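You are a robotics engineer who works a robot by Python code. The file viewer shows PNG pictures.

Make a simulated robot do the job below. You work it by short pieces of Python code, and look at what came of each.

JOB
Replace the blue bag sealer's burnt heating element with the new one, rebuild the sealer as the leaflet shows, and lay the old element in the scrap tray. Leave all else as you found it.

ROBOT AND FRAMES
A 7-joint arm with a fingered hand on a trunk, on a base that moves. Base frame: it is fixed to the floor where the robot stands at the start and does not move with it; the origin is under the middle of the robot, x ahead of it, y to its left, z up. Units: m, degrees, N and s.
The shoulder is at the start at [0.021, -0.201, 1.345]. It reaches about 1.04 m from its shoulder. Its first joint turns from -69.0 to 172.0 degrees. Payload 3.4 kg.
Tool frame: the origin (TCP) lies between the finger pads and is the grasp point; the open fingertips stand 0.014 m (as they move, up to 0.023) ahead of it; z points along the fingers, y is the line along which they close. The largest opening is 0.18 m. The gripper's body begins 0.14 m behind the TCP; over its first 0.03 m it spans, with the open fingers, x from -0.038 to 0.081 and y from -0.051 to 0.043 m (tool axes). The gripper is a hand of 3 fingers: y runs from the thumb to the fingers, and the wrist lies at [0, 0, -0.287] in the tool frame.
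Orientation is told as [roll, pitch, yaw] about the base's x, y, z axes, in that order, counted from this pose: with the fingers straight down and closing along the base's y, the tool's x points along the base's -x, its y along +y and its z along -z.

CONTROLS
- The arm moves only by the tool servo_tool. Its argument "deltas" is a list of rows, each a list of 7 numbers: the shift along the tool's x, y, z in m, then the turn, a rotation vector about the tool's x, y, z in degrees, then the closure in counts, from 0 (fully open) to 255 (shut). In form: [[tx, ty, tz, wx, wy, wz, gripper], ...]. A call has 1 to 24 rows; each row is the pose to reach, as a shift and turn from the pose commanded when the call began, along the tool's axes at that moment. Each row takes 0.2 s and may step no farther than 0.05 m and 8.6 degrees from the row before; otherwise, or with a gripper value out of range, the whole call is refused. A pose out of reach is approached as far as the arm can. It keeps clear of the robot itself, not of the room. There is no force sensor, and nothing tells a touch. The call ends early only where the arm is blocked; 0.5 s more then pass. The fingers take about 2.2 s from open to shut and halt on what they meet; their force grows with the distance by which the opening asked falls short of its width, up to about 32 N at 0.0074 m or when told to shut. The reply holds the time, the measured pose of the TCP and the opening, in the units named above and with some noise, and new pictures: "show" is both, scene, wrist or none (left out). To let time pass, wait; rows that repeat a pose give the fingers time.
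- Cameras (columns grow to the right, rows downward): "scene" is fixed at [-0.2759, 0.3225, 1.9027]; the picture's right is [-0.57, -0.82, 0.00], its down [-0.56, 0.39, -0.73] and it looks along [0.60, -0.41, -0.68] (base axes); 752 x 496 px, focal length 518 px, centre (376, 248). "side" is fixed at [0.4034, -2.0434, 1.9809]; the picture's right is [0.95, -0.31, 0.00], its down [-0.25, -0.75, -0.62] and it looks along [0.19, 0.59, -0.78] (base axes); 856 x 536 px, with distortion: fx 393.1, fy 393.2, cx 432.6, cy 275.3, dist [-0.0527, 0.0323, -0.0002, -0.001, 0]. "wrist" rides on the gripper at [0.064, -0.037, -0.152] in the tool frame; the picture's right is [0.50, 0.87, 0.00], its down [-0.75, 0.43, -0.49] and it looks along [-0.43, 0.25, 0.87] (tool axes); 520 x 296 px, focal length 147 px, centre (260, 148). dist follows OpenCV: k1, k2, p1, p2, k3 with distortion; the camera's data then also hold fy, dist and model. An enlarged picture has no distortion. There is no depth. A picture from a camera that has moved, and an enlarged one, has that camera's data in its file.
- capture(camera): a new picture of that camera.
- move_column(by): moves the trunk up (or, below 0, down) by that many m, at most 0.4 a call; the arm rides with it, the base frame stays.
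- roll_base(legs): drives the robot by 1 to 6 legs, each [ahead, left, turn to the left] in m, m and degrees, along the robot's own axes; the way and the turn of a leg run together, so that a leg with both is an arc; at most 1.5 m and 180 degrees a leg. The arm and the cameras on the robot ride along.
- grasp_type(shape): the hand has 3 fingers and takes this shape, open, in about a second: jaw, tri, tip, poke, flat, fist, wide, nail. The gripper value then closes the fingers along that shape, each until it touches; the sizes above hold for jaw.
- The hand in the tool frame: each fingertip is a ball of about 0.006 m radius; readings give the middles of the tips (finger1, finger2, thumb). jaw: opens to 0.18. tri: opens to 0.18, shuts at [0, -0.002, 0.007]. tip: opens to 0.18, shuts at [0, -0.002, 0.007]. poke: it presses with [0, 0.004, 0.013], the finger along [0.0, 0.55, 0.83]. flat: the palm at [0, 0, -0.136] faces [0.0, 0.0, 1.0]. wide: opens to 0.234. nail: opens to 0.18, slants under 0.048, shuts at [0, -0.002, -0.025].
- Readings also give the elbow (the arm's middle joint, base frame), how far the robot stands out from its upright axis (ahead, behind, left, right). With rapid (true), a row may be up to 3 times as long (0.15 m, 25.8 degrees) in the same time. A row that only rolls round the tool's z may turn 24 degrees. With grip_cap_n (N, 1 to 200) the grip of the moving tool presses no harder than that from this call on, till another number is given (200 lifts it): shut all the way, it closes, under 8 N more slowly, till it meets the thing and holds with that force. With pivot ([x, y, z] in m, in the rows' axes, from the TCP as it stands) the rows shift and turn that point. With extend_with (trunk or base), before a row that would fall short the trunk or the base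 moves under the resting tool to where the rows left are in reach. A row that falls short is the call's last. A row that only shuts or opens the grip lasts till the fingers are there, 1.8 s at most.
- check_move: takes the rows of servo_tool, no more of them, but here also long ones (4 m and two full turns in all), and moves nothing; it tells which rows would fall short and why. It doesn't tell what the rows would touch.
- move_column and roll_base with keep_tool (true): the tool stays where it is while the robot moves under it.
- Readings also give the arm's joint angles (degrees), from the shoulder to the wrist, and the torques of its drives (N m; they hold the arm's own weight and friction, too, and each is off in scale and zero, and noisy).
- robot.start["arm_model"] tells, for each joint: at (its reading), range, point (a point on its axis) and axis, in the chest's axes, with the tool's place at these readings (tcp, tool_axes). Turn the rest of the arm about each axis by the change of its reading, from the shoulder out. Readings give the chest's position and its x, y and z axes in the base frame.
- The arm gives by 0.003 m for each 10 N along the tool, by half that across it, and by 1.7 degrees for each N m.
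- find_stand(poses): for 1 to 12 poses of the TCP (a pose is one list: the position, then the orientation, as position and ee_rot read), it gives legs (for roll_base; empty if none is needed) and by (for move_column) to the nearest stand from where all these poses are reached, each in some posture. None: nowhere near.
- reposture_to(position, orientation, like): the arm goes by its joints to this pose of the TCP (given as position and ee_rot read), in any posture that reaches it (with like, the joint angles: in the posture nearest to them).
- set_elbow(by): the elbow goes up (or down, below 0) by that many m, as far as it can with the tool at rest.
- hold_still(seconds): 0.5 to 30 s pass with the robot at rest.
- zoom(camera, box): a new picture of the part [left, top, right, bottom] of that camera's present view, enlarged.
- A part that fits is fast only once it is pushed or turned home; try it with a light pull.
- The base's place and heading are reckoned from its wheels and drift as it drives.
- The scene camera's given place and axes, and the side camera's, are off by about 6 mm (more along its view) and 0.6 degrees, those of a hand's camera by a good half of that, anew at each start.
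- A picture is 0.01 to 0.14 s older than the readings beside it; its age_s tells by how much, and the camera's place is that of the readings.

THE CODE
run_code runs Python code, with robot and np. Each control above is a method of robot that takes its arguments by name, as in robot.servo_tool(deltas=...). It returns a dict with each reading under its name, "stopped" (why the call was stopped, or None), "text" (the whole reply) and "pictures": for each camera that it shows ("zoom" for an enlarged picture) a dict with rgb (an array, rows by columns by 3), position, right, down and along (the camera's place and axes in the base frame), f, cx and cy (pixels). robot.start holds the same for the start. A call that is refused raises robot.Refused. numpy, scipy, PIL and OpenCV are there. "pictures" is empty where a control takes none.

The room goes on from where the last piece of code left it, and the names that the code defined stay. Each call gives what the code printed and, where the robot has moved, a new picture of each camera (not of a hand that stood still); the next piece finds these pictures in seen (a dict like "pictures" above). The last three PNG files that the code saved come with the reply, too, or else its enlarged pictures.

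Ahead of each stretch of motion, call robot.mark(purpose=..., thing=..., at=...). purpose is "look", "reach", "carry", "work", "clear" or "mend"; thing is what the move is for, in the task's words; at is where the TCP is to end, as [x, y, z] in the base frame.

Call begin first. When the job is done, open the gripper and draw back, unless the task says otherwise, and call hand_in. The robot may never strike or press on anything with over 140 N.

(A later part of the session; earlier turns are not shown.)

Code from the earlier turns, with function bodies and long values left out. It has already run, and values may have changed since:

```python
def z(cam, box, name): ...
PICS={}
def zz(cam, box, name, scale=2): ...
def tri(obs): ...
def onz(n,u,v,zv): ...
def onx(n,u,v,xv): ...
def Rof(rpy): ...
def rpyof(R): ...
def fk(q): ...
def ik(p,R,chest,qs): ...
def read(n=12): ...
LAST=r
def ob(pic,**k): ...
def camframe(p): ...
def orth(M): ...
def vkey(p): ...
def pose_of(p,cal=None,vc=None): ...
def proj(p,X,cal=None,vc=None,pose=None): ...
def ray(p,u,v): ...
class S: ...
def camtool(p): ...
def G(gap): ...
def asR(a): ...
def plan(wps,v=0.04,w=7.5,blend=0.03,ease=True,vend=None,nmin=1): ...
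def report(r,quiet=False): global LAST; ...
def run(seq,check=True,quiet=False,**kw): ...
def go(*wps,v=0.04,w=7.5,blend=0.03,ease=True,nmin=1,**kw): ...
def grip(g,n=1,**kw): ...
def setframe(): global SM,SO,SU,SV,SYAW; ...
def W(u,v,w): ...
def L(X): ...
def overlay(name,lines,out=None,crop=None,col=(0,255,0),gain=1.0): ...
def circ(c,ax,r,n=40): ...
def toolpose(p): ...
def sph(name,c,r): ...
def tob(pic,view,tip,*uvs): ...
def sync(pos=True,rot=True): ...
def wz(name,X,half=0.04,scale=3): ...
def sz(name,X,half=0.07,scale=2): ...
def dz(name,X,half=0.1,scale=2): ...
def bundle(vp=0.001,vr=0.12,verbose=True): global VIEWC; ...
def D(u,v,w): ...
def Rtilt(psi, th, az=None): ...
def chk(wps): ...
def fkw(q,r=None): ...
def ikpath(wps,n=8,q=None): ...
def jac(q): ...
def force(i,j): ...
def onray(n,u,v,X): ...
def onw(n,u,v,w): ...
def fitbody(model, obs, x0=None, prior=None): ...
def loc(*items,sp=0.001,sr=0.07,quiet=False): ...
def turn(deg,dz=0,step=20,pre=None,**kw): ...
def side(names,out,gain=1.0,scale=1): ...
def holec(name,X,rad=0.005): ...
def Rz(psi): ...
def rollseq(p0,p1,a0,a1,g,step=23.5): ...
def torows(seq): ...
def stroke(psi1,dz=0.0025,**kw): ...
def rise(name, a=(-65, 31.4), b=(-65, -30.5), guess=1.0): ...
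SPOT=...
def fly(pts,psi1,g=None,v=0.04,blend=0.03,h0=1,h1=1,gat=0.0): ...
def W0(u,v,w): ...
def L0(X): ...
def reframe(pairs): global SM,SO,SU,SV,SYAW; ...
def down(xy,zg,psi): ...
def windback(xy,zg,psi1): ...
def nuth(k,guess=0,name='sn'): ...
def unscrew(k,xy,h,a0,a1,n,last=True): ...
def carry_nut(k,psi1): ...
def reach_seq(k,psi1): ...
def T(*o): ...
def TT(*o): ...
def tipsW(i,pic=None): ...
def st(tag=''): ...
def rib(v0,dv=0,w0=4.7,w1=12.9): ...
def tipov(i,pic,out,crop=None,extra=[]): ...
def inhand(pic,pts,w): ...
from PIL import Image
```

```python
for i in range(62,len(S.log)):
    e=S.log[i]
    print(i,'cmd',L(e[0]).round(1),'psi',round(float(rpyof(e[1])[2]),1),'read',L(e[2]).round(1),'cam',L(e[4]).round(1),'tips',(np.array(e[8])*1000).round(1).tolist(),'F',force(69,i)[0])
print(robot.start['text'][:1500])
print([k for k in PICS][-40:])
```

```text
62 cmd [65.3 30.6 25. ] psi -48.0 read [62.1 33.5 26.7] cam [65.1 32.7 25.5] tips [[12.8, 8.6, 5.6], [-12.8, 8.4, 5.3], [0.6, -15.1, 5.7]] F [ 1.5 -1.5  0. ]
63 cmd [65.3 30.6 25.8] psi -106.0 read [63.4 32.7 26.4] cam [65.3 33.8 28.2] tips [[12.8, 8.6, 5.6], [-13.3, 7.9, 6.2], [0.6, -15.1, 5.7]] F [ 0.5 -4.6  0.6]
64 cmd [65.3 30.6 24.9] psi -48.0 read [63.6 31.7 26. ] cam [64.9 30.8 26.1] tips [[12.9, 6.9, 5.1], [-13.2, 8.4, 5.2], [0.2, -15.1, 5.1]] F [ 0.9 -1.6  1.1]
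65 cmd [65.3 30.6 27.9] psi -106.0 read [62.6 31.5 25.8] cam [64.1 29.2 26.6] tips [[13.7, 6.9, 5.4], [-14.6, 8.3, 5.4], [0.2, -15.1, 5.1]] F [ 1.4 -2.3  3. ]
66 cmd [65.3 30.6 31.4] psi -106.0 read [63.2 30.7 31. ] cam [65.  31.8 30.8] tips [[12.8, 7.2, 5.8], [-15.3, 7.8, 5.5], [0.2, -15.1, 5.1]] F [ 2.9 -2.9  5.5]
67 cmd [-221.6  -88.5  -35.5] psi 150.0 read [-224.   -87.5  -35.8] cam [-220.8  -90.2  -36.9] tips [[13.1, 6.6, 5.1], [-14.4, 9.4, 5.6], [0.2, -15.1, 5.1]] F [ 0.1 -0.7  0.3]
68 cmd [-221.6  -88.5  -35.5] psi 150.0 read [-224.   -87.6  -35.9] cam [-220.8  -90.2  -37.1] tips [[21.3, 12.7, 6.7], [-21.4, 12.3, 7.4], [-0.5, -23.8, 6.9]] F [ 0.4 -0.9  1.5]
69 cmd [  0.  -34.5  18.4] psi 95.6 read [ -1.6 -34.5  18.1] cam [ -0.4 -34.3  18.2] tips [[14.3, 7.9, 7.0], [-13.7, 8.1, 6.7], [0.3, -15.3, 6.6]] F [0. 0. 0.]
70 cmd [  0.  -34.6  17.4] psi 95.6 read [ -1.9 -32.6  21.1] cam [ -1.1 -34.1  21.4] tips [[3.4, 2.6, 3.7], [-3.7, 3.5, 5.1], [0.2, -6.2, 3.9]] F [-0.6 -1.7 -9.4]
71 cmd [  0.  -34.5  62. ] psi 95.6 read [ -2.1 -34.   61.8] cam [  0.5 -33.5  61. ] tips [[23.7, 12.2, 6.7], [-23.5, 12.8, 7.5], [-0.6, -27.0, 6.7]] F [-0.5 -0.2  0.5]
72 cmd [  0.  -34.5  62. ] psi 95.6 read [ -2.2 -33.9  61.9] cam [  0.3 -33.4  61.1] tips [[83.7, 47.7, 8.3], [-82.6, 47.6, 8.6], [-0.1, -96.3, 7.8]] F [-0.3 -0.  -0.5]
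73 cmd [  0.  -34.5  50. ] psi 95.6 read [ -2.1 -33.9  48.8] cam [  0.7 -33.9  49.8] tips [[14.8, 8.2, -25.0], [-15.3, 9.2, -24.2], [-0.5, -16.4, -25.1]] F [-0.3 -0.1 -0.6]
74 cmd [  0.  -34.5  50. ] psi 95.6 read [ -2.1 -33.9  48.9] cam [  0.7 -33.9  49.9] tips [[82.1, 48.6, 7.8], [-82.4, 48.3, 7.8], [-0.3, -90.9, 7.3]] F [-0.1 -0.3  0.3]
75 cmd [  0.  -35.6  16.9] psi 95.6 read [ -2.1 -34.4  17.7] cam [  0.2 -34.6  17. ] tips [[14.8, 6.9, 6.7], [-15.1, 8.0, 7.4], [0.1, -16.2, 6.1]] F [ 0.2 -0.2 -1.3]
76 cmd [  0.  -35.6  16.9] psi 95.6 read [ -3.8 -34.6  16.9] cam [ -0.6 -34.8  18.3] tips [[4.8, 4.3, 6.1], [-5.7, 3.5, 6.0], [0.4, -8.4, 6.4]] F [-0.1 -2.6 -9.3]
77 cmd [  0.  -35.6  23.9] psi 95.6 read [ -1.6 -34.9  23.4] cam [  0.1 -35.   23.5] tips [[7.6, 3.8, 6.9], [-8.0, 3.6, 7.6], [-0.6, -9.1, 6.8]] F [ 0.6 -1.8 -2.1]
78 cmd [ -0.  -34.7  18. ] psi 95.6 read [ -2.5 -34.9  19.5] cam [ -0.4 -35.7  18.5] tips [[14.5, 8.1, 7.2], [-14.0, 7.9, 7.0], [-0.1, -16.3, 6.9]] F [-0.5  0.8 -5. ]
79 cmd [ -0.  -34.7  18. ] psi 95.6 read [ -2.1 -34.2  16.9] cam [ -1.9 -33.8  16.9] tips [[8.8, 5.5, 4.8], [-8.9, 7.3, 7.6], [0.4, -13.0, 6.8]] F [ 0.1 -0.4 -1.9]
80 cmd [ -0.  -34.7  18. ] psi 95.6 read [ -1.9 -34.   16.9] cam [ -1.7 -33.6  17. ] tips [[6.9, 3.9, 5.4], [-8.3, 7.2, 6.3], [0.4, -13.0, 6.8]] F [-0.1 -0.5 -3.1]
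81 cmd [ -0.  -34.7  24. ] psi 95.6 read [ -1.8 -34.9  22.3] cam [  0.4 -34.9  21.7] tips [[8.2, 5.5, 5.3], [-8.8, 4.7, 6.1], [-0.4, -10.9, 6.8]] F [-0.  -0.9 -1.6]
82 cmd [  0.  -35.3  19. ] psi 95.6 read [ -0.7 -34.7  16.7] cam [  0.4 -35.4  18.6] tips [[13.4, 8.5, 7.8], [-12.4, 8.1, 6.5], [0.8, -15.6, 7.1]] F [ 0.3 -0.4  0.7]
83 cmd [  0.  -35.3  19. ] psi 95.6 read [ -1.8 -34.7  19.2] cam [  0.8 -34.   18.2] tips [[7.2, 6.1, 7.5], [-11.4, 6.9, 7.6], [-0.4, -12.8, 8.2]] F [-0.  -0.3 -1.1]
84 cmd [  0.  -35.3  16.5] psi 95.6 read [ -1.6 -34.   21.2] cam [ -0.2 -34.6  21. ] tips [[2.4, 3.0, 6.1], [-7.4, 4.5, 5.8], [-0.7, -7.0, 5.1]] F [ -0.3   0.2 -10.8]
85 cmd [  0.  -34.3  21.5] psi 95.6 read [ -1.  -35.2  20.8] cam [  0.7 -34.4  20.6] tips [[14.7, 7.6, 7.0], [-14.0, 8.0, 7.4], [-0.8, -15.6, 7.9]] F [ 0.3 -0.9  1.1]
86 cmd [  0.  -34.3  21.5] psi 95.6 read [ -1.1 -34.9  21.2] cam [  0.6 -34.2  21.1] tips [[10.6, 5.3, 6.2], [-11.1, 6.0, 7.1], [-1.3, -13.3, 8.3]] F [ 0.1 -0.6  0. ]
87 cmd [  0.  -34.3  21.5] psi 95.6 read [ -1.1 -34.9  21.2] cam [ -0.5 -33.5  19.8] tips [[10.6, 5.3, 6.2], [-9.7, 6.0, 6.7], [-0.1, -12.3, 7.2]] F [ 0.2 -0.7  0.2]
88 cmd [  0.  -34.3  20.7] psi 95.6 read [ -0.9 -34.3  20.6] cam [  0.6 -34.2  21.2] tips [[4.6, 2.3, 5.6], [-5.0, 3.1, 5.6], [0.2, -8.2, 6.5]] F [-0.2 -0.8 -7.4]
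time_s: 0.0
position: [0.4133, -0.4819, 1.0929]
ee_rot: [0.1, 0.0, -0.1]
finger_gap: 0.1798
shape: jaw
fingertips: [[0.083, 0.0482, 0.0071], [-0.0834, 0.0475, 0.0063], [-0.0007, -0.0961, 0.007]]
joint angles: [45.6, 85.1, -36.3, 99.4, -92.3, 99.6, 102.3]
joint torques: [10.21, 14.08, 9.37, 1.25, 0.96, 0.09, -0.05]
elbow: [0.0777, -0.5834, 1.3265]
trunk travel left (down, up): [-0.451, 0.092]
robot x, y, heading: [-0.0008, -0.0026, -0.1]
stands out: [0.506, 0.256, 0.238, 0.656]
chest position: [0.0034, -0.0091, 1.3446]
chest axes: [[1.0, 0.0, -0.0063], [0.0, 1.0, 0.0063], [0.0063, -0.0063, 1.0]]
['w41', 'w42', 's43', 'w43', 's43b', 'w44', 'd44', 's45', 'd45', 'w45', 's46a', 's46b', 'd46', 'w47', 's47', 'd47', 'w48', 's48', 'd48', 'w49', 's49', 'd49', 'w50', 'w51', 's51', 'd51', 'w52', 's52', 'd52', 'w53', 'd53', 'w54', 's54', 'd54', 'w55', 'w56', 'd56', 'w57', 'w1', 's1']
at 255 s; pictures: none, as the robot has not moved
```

```python
r=robot.capture(camera='scene');print({k:v for k,v in r.items() if k not in('pictures',)})
for i in range(0,62):
    e=S.log[i];t=np.array(e[8])*1000
    print(i,'cmd',L(e[0]).round(1),'rpy',rpyof(e[1]).round(0),'dz read',round((e[2][2]-e[0][2])*1000,1),'cam',round((e[4][2]-e[0][2])*1000,1),'tips',t.round(1).tolist(),'r',np.hypot(t[:,0],t[:,1]).round(1))
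sz('s2',np.r_[SPOT['FR'],0.84],0.06,2)
overlay('s2',[circ(np.r_[SPOT['FR'],0.8465],0.010),circ(np.r_[SPOT['FR'],0.8465],0.012)] if True else [],'s2o',gain=1.8)
```

```text
] r [39.4 40.4 40.6]
11 cmd [ 0.5 -5.4 39.8] rpy [-0.  0. 95.] dz read -1.8 cam -1.2 tips [[19.7, 15.0, 8.0], [-24.6, 14.6, 8.5], [-0.2, -29.2, 7.5]] r [24.8 28.6 29.2]
12 cmd [ 0.5 -5.4 59.8] rpy [-0.  0. 95.] dz read 0.2 cam -1.4 tips [[2.4, 1.8, 7.7], [-12.1, 7.2, 6.7], [-0.7, -14.7, 6.7]] r [ 3.  14.1 14.7]
13 cmd [ 0.5 -0.6 35.3] rpy [-0.  0. 94.] dz read 0.5 cam -1.2 tips [[16.6, 12.1, 8.8], [-22.3, 13.0, 7.7], [0.4, -29.8, 8.1]] r [20.5 25.8 29.8]
14 cmd [ 0.5 -0.6 43.3] rpy [-0.  0. 94.] dz read -0.9 cam -2.3 tips [[-0.2, 8.1, 5.7], [-10.3, 8.6, 4.3], [0.3, -32.2, 7.3]] r [ 8.1 13.4 32.2]
15 cmd [ 0.5 -0.6 55.3] rpy [-0.  0. 94.] dz read -1.4 cam -1.3 tips [[-1.0, 7.8, 6.1], [-8.2, 8.0, 2.6], [0.1, -29.8, 5.2]] r [ 7.9 11.5 29.8]
16 cmd [ 0.5 -8.6 83.3] rpy [-0.  0. 96.] dz read -0.3 cam 0.0 tips [[-1.4, 7.0, 6.3], [-6.9, 7.3, 2.7], [0.1, -30.5, 6.1]] r [ 7.1 10.  30.5]
17 cmd [-497.3  -10.1  -15.8] rpy [-0.  3. 94.] dz read -1.3 cam -2.0 tips [[2.6, 5.6, 7.0], [-3.3, 6.2, 2.5], [0.2, -32.1, 5.3]] r [ 6.2  7.  32.1]
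18 cmd [-497.3  -10.1  -23.3] rpy [-0.  3. 94.] dz read 0.6 cam 0.4 tips [[2.6, 5.6, 7.0], [-3.3, 7.0, 1.6], [0.2, -32.1, 5.3]] r [ 6.2  7.7 32.1]
19 cmd [-497.3  -10.1   26.7] rpy [-0.  3. 94.] dz read -2.0 cam -1.1 tips [[33.1, 18.9, 6.9], [-31.9, 19.1, 7.5], [0.2, -38.9, 6.4]] r [38.1 37.2 38.9]
20 cmd [-64.4  31.8  23.8] rpy [ 0.  0. 95.] dz read -0.9 cam -1.1 tips [[20.9, 12.3, 6.7], [-19.9, 12.6, 6.8], [-0.4, -23.4, 8.4]] r [24.3 23.6 23.4]
21 cmd [-64.8  32.7  24.2] rpy [ 0.  0. 95.] dz read -1.8 cam -1.3 tips [[14.3, 8.1, 7.1], [-13.8, 8.0, 7.4], [0.3, -17.3, 7.5]] r [16.4 16.  17.3]
22 cmd [-64.8  32.7  29.2] rpy [ 0.  0. 95.] dz read -3.7 cam -4.5 tips [[14.3, 8.1, 7.1], [-13.8, 8.0, 7.4], [-0.3, -15.9, 8.2]] r [16.4 16.  15.9]
23 cmd [-64.8  32.7  25.7] rpy [  0.   0. 167.] dz read -3.1 cam -2.3 tips [[12.3, 7.5, 6.4], [-12.2, 5.9, 5.8], [-0.1, -13.8, 6.1]] r [14.4 13.6 13.8]
24 cmd [-64.8  32.7  26.7] rpy [  0.   0. -93.] dz read -2.2 cam -3.6 tips [[13.4, 5.8, 6.2], [-10.6, 6.1, 6.3], [-0.4, -13.5, 5.8]] r [14.6 12.2 13.5]
25 cmd [-64.8  31.7  24.1] rpy [  0.   0. -35.] dz read -1.3 cam -0.6 tips [[14.5, 7.3, 7.2], [-13.5, 8.6, 6.5], [0.3, -15.7, 7.5]] r [16.2 16.  15.7]
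26 cmd [-64.8  31.7  26.6] rpy [  0.   0. -88.] dz read -2.6 cam -3.4 tips [[11.2, 6.8, 6.5], [-10.7, 7.2, 6.0], [-1.0, -13.4, 6.1]] r [13.1 12.9 13.4]
27 cmd [-64.8  31.7  24.6] rpy [  0.   0. -35.] dz read -1.6 cam -2.8 tips [[14.7, 9.2, 6.4], [-13.5, 7.7, 6.9], [1.2, -14.9, 6.3]] r [17.3 15.5 14.9]
28 cmd [-64.8  31.7  27.1] rpy [  0.   0. -88.] dz read -3.8 cam -3.5 tips [[11.9, 6.4, 5.7], [-13.2, 6.0, 6.2], [0.4, -12.7, 5.9]] r [13.5 14.5 12.7]
29 cmd [-64.8  31.7  25.3] rpy [  0.   0. -35.] dz read 0.4 cam 1.7 tips [[13.2, 6.8, 5.3], [-14.0, 8.5, 5.7], [-0.2, -16.4, 4.8]] r [14.8 16.4 16.4]
30 cmd [-64.8  31.7  27.8] rpy [  0.   0. -88.] dz read -0.7 cam -0.5 tips [[14.0, 7.9, 4.9], [-12.6, 7.8, 5.4], [-0.2, -16.4, 4.8]] r [16.1 14.8 16.4]
31 cmd [-64.8  31.7  26. ] rpy [  0.   0. -35.] dz read -1.8 cam -1.9 tips [[12.3, 7.4, 6.7], [-14.5, 7.5, 7.0], [0.0, -14.5, 7.2]] r [14.4 16.3 14.5]
32 cmd [-64.8  31.7  28.5] rpy [  0.   0. -88.] dz read -0.8 cam -1.3 tips [[14.3, 9.5, 6.7], [-12.9, 8.7, 7.3], [0.1, -14.2, 6.9]] r [17.2 15.6 14.2]
33 cmd [-196.9   50.7  -37.4] rpy [  0.   0. 120.] dz read -0.1 cam -0.7 tips [[14.3, 9.5, 6.7], [-14.4, 8.6, 7.5], [0.2, -14.6, 7.0]] r [17.2 16.8 14.6]
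34 cmd [-196.9   50.7  -37.4] rpy [  0.   0. 120.] dz read -1.5 cam -1.0 tips [[20.4, 13.5, 7.0], [-21.9, 12.4, 7.1], [-0.4, -24.9, 6.5]] r [24.5 25.2 24.9]
35 cmd [-65.  -31.   30.7] rpy [  0.   0. -55.] dz read 0.3 cam -0.6 tips [[21.0, 11.9, 7.4], [-21.9, 12.4, 7.1], [-0.4, -24.9, 6.5]] r [24.1 25.2 24.9]
36 cmd [-65.  -31.   24.2] rpy [  0.   0. -55.] dz read -0.8 cam 0.1 tips [[13.5, 6.8, 7.4], [-14.0, 8.4, 6.3], [0.2, -14.6, 6.3]] r [15.1 16.3 14.6]
37 cmd [-65. -31.  25.] rpy [  0.   0. -84.] dz read -0.9 cam -0.5 tips [[12.8, 8.5, 6.6], [-14.0, 8.4, 6.3], [0.2, -14.6, 6.3]] r [15.4 16.3 14.6]
38 cmd [-65.  -31.   24.5] rpy [  0.   0. -54.] dz read 1.2 cam 1.3 tips [[12.8, 8.5, 6.6], [-13.1, 9.3, 4.6], [0.3, -16.1, 5.2]] r [15.4 16.1 16.1]
39 cmd [-65.  -31.   25.3] rpy [  0.   0. -83.] dz read -1.0 cam 0.7 tips [[13.2, 6.9, 5.5], [-12.9, 7.7, 4.3], [0.3, -16.1, 5.2]] r [14.9 15.  16.1]
40 cmd [-65.  -31.   25.2] rpy [  0.   0. -54.] dz read 0.8 cam 1.4 tips [[14.2, 8.4, 5.9], [-13.8, 8.6, 4.6], [-0.1, -14.4, 5.2]] r [16.5 16.3 14.4]
41 cmd [-65. -31.  26.] rpy [  0.   0. -83.] dz read 0.6 cam 0.7 tips [[14.2, 8.4, 5.9], [-13.3, 8.3, 5.7], [-0.1, -14.4, 5.2]] r [16.5 15.7 14.4]
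42 cmd [-65.  -31.   25.2] rpy [  0.   0. -54.] dz read 0.9 cam -0.8 tips [[13.9, 6.9, 5.6], [-14.1, 8.8, 5.6], [-0.1, -14.4, 5.2]] r [15.5 16.6 14.4]
43 cmd [-65.  -31.   28.2] rpy [  0.   0. -83.] dz read -0.6 cam -0.7 tips [[13.0, 6.5, 5.5], [-14.1, 8.8, 5.6], [-0.1, -14.4, 5.2]] r [14.5 16.6 14.4]
44 cmd [-201.3    5.9  -37.4] rpy [  0.   0. 115.] dz read -0.8 cam -0.6 tips [[13.0, 6.5, 5.5], [-14.1, 8.8, 5.6], [-0.1, -14.4, 5.2]] r [14.5 16.6 14.4]
45 cmd [-201.3    5.9  -37.4] rpy [  0.   0. 115.] dz read -0.2 cam 0.5 tips [[19.6, 12.1, 7.4], [-21.9, 12.1, 6.6], [-0.4, -24.2, 8.6]] r [23.  25.  24.2]
46 cmd [ 65.  -31.   30.7] rpy [  0.   0. -68.] dz read 0.2 cam -1.7 tips [[21.0, 12.3, 6.8], [-21.9, 12.1, 6.6], [0.4, -25.7, 8.0]] r [24.3 25.  25.7]
47 cmd [ 65.  -31.   24.2] rpy [  0.   0. -68.] dz read -0.1 cam -0.4 tips [[12.7, 7.3, 5.5], [-13.4, 8.6, 6.3], [-0.5, -15.7, 5.0]] r [14.6 15.9 15.7]
48 cmd [ 65. -31.  25.] rpy [   0.    0. -103.] dz read -0.5 cam -0.3 tips [[12.7, 7.3, 5.5], [-12.8, 8.1, 6.4], [-0.3, -15.9, 5.2]] r [14.6 15.1 15.9]
49 cmd [ 65.  -31.   24.4] rpy [  0.   0. -73.] dz read 1.2 cam 0.0 tips [[13.9, 8.1, 6.0], [-14.3, 7.9, 5.7], [-0.1, -14.8, 4.5]] r [16.1 16.3 14.8]
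50 cmd [ 65.  -31.   25.2] rpy [   0.    0. -103.] dz read 0.9 cam 0.8 tips [[13.9, 8.1, 6.0], [-12.8, 7.6, 5.1], [-0.1, -14.8, 4.5]] r [16.1 14.9 14.8]
51 cmd [ 65.  -31.   25.2] rpy [  0.   0. -73.] dz read 1.8 cam 1.2 tips [[14.5, 7.4, 4.3], [-14.6, 8.1, 5.8], [0.2, -15.5, 5.7]] r [16.3 16.7 15.5]
52 cmd [ 65. -31.  26.] rpy [   0.    0. -103.] dz read -0.3 cam 0.5 tips [[12.9, 7.6, 5.8], [-14.6, 8.1, 5.8], [0.2, -15.5, 5.7]] r [15.  16.7 15.5]
53 cmd [ 65.  -31.   25.1] rpy [ 0.  0. 30.] dz read 0.5 cam -0.6 tips [[13.1, 6.7, 6.3], [-14.6, 8.1, 5.8], [0.0, -15.4, 6.2]] r [14.7 16.7 15.4]
54 cmd [ 65.  -31.   28.1] rpy [   0.    0. -103.] dz read 0.0 cam -0.1 tips [[13.5, 8.3, 6.2], [-14.6, 8.1, 5.8], [-0.7, -16.1, 6.1]] r [15.8 16.7 16.1]
55 cmd [-210.   -41.4  -37.4] rpy [  0.   0. 140.] dz read 1.2 cam 0.2 tips [[13.5, 8.3, 6.2], [-14.6, 8.1, 5.8], [-0.7, -16.1, 6.1]] r [15.8 16.7 16.1]
56 cmd [-210.   -41.4  -37.4] rpy [  0.   0. 140.] dz read 0.9 cam -0.1 tips [[21.8, 11.8, 6.8], [-21.3, 11.9, 8.2], [0.7, -24.0, 7.2]] r [24.8 24.4 24. ]
57 cmd [65.  31.  30.7] rpy [  0.   0. -42.] dz read -0.3 cam -0.7 tips [[21.8, 11.8, 6.8], [-21.3, 11.9, 8.2], [0.7, -24.0, 7.2]] r [24.8 24.4 24. ]
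58 cmd [65.3 30.6 24.2] rpy [  0.   0. -42.] dz read 0.3 cam 0.8 tips [[13.3, 7.6, 6.0], [-13.7, 8.7, 6.8], [0.1, -16.1, 6.7]] r [15.3 16.2 16.1]
59 cmd [65.3 30.6 25. ] rpy [   0.    0. -106.] dz read 0.1 cam -0.2 tips [[13.5, 8.7, 5.7], [-13.7, 7.9, 4.9], [-0.2, -14.8, 4.8]] r [16.1 15.8 14.8]
60 cmd [65.3 30.6 24.2] rpy [  0.   0. -48.] dz read 3.1 cam 2.2 tips [[13.5, 8.7, 5.7], [-13.7, 7.9, 4.9], [-0.2, -14.8, 4.8]] r [16.1 15.8 14.8]
61 cmd [65.3 30.6 25. ] rpy [   0.    0. -106.] dz read 1.1 cam 1.9 tips [[13.5, 8.0, 6.9], [-13.7, 7.9, 4.9], [-0.2, -14.8, 4.8]] r [15.7 15.8 14.8]
Traceback (most recent call last):
  File "code109", line 6, in <module>
    overlay('s2',[circ(np.r_[SPOT['FR'],0.8465],0.010),circ(np.r_[SPOT['FR'],0.8465],0.012)] if True else [],'s2o',gain=1.8)
                  ~~~~^^^^^^^^^^^^^^^^^^^^^^^^^^^^^^^^
TypeError: circ() missing 1 required positional argument: 'r'
at 255 s; pictures: s2.png
```

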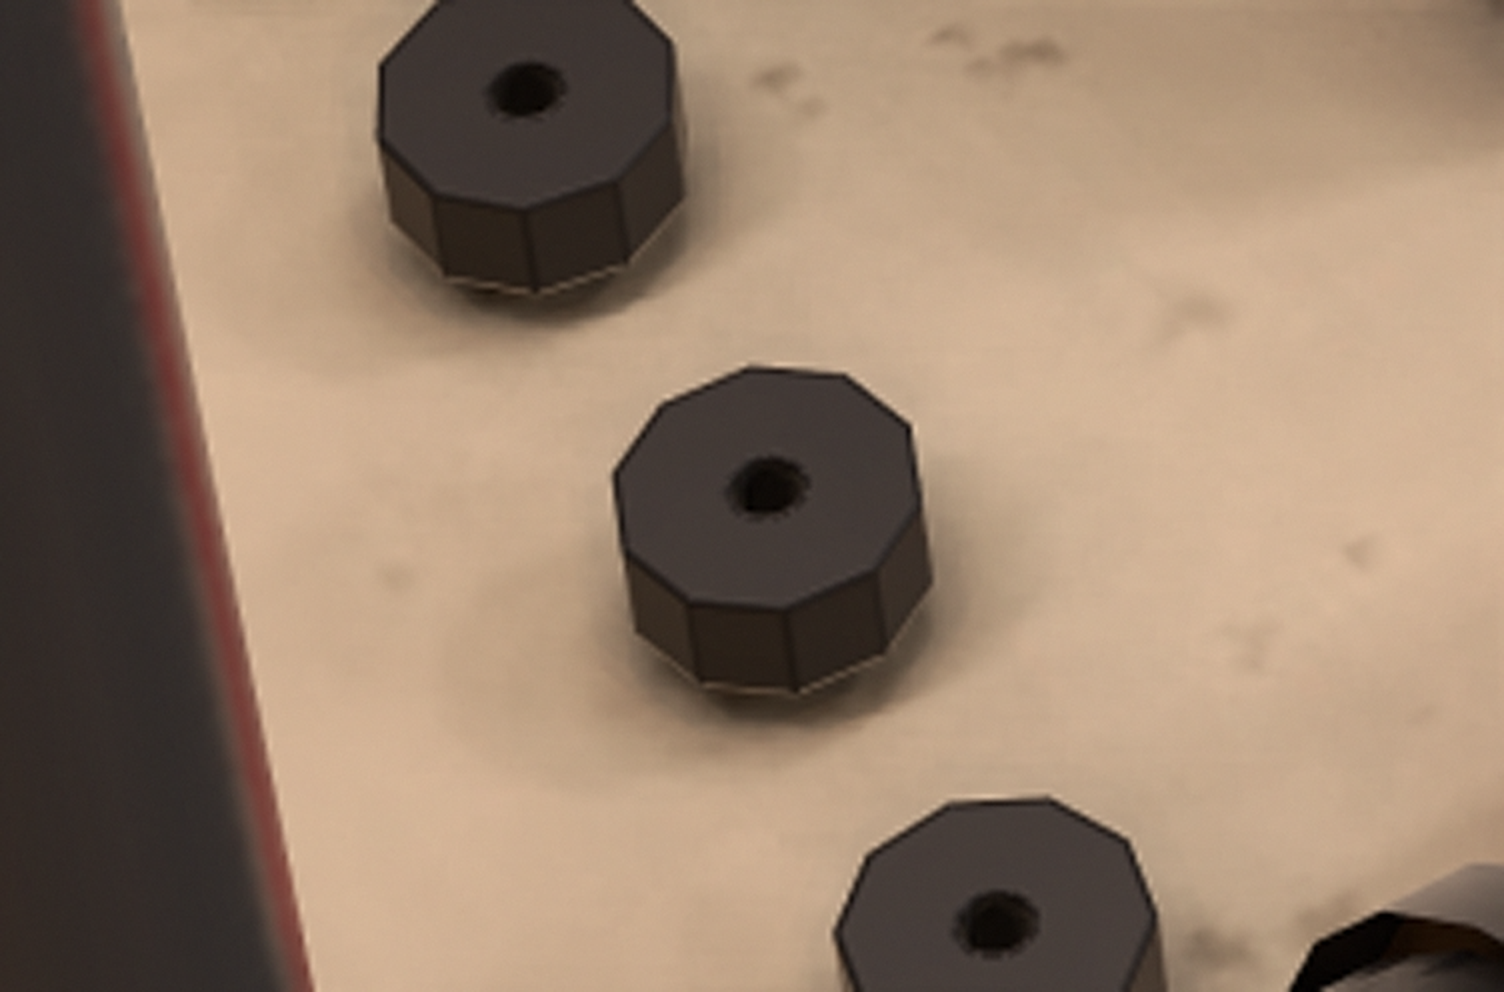

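```python
robot.mark(purpose='mend',thing='front clamp bar',at=[float(x) for x in W(0,-34.6,14.5)])
def tipz():
    e=S.log[-1];return (np.array(e[8])*1000).round(1).tolist()
run([(W(0,-34.6,20.7),S.R.copy(),G(0.0145)),(W(0,-34.6,19.0),S.R.copy(),G(0.0145))],check=False,quiet=True)
for w in (19.0,17.0,15.0):
    if w<19: run([(W(0,-34.6,w),S.R.copy(),S.g)],check=False,quiet=True)
    F=force(69,-1)[0];e=S.log[-1]
    print(w,'read',L(e[2]).round(1),'cam',L(e[4]).round(1),tipz(),F,LAST['finger_gap'])
    if F[2]<-6: break
wz('w1',W(0,-31,10),0.05,3);sz('s1',W(0,-31,10),0.06,2)
print(tipov(-1,'s1','s1o'))
```

```text
19.0 read [ -0.8 -34.   18.8] cam [  0.1 -34.   19.5] [[12.4, 6.6, 6.9], [-12.6, 6.8, 6.8], [-0.1, -14.4, 8.4]] [ 0.5 -0.2 -0.8] 0.0143
17.0 read [ -1.5 -34.6  19.4] cam [  0.8 -35.   18.6] [[12.4, 6.6, 6.9], [-12.6, 6.8, 6.8], [-0.1, -14.4, 8.4]] [-0.   0.5 -4.9] 0.0149
15.0 read [ -1.9 -34.   19.2] cam [  0.4 -35.   18.5] [[12.4, 6.6, 6.9], [-11.7, 5.8, 7.7], [-0.1, -14.4, 8.4]] [-0.6  0.2 -9.4] 0.0152
[[12.9, -41.6, 11.6], [-11.2, -40.9, 10.8], [0.3, -20.6, 10.1]]
at 258 s; pictures: scene, wrist, side, w1.png, s1.png, s1o.png
```

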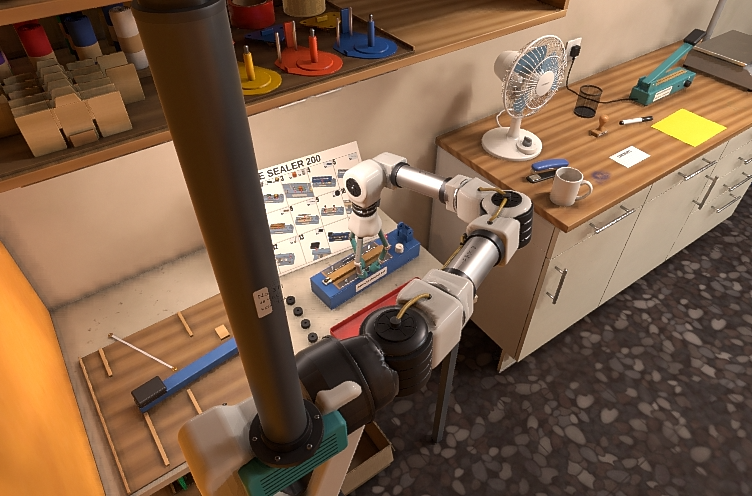

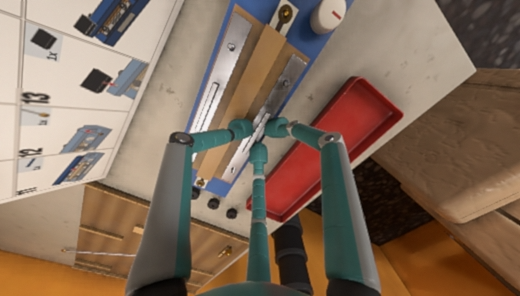

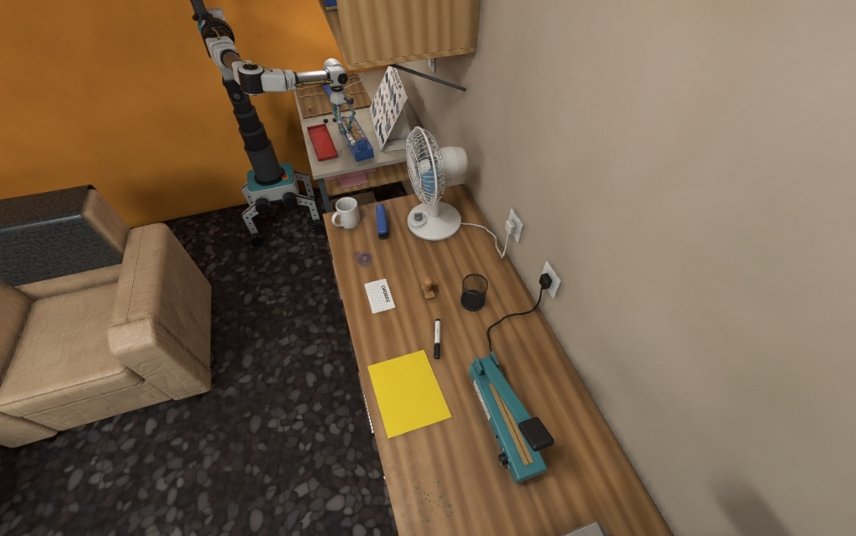

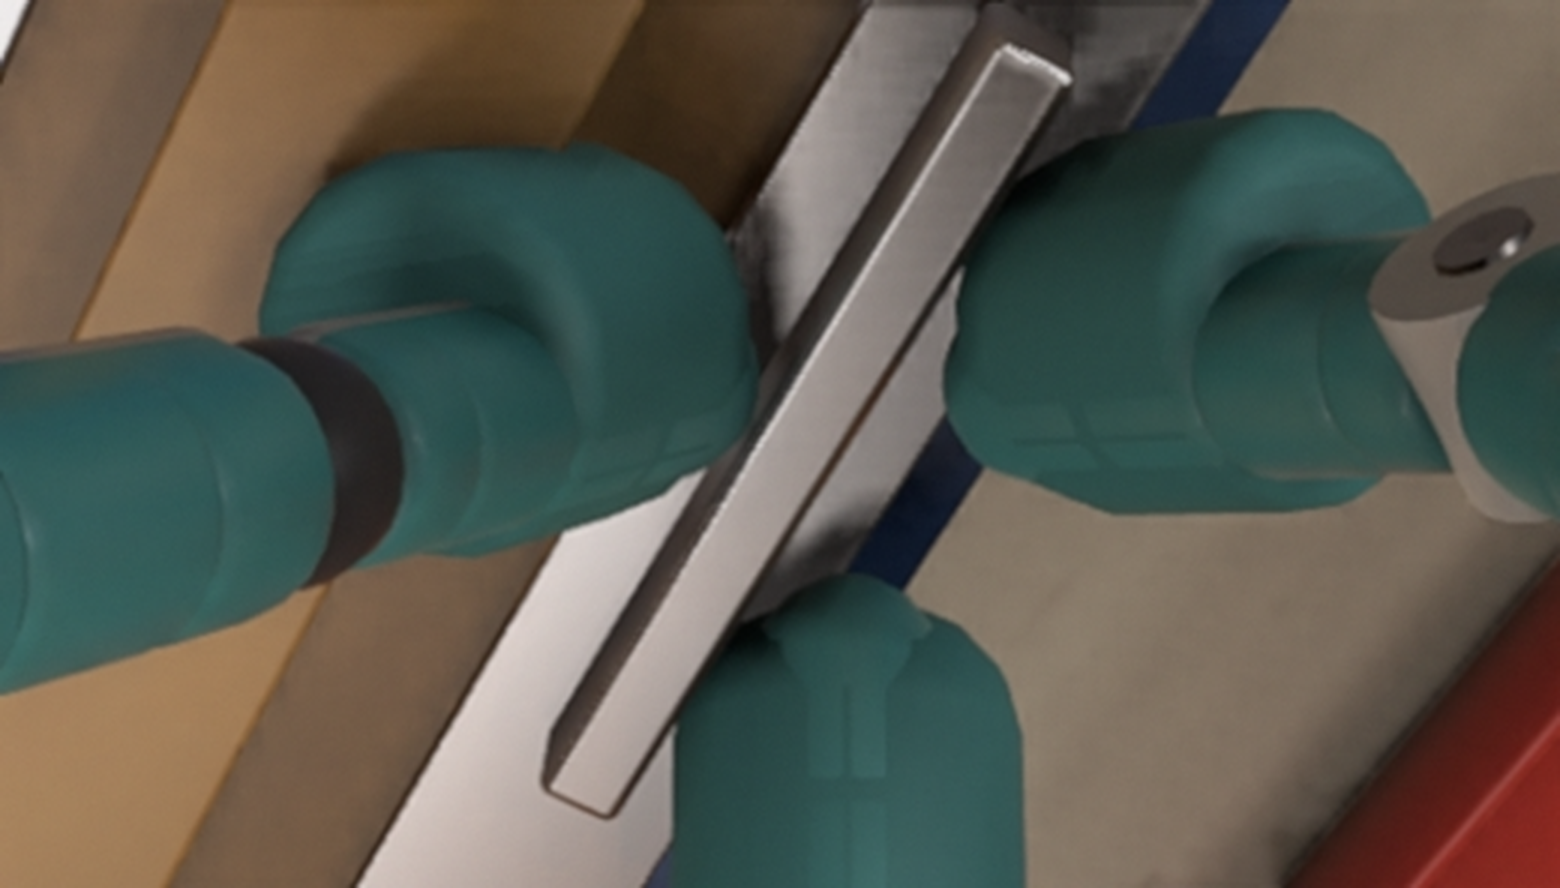

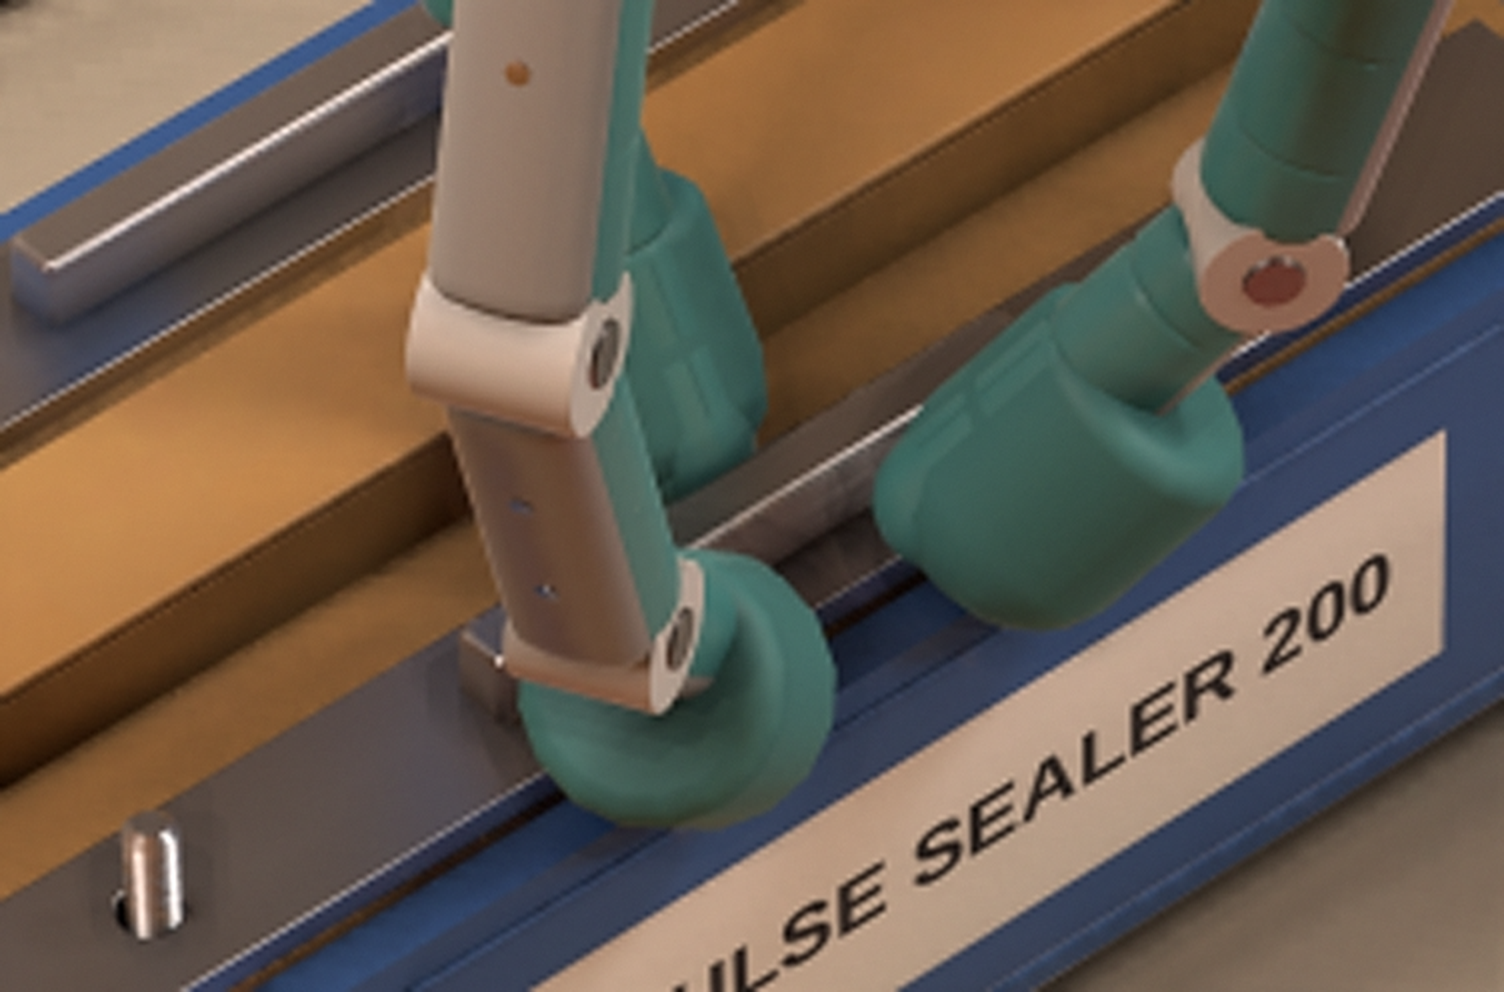

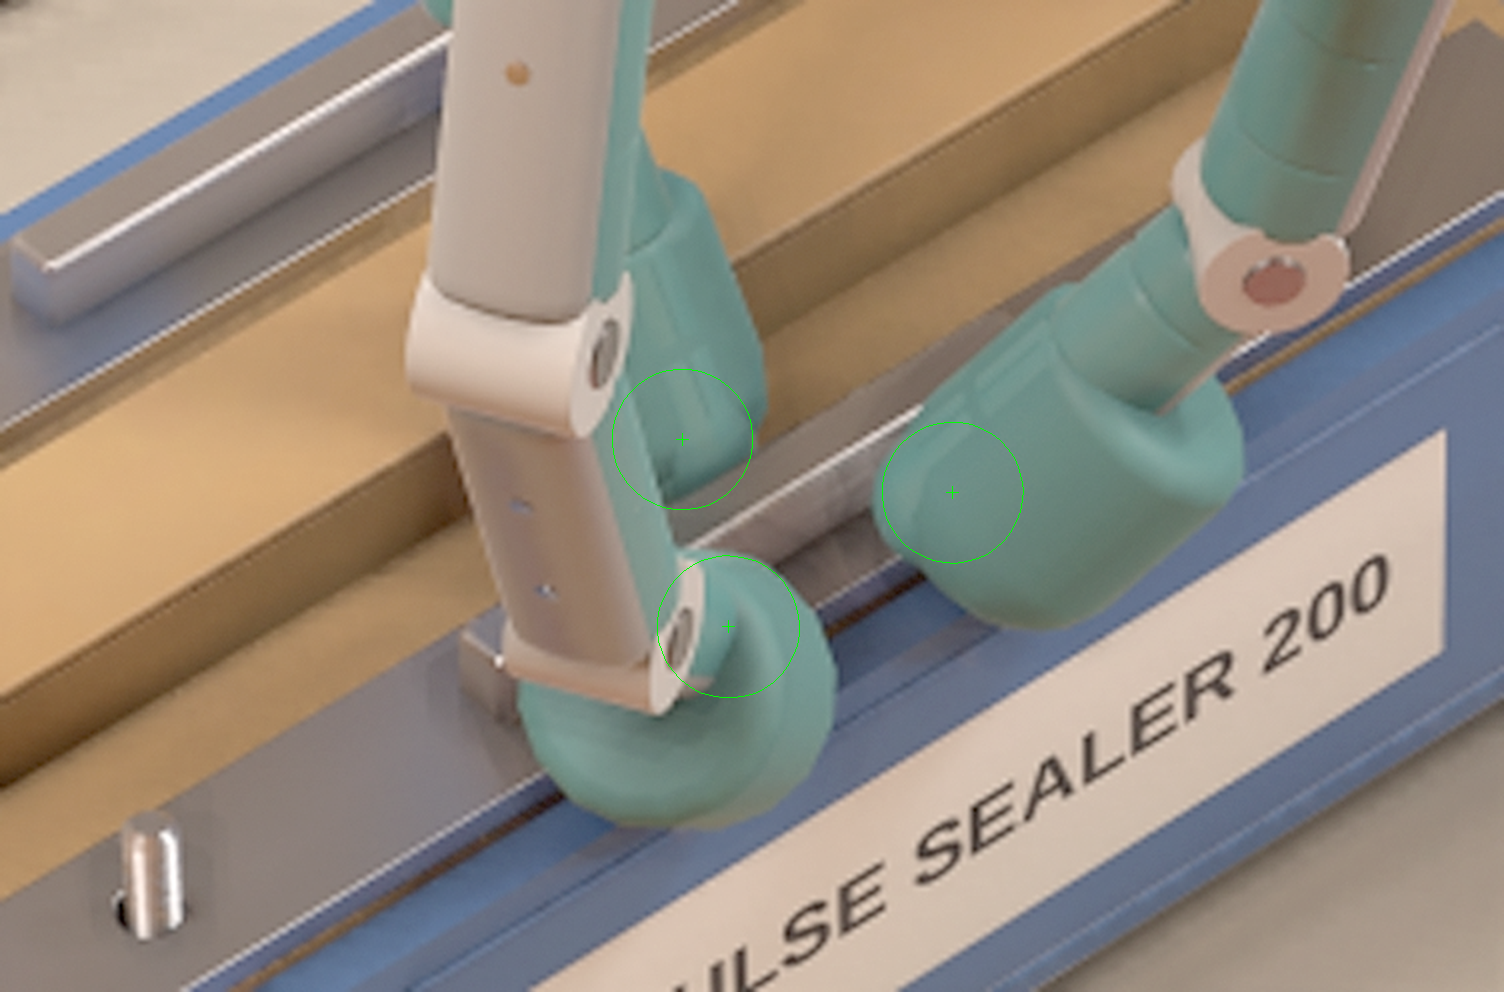

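```python
robot.mark(purpose='mend',thing='front clamp bar',at=[float(x) for x in W(0,-34.6,16)])
def show(tag=''):
    F=force(69,-1)[0];e=S.log[-1]
    print(tag,'t',LAST['time_s'],'cmd',L(e[0]).round(1),'read',L(e[2]).round(1),'cam',L(e[4]).round(1),tipz(),F,LAST['finger_gap'])
run([(W(0,-34.6,16.0),S.R.copy(),G(0.007))]*2,check=False,quiet=True,grip_cap_n=3)
show()
wz('w1',W(0,-31,10),0.05,3);sz('s1',W(0,-31,10),0.06,2)
print(tipov(-1,'s1','s1o'))
```

```text
t 258.4 cmd [  0.  -34.6  16. ] read [ -3.4 -33.   16.6] cam [  0.5 -34.5  17.1] [[6.2, 4.4, 4.6], [-5.8, 4.3, 4.8], [0.0, -9.7, 7.7]] [-0.1 -2.  -4.8] 0.0111
[[6.7, -38.8, 12.5], [-5.3, -38.8, 12.4], [0.4, -24.8, 9.4]]
at 258 s; pictures: scene, wrist, side, w1.png, s1.png, s1o.png
```

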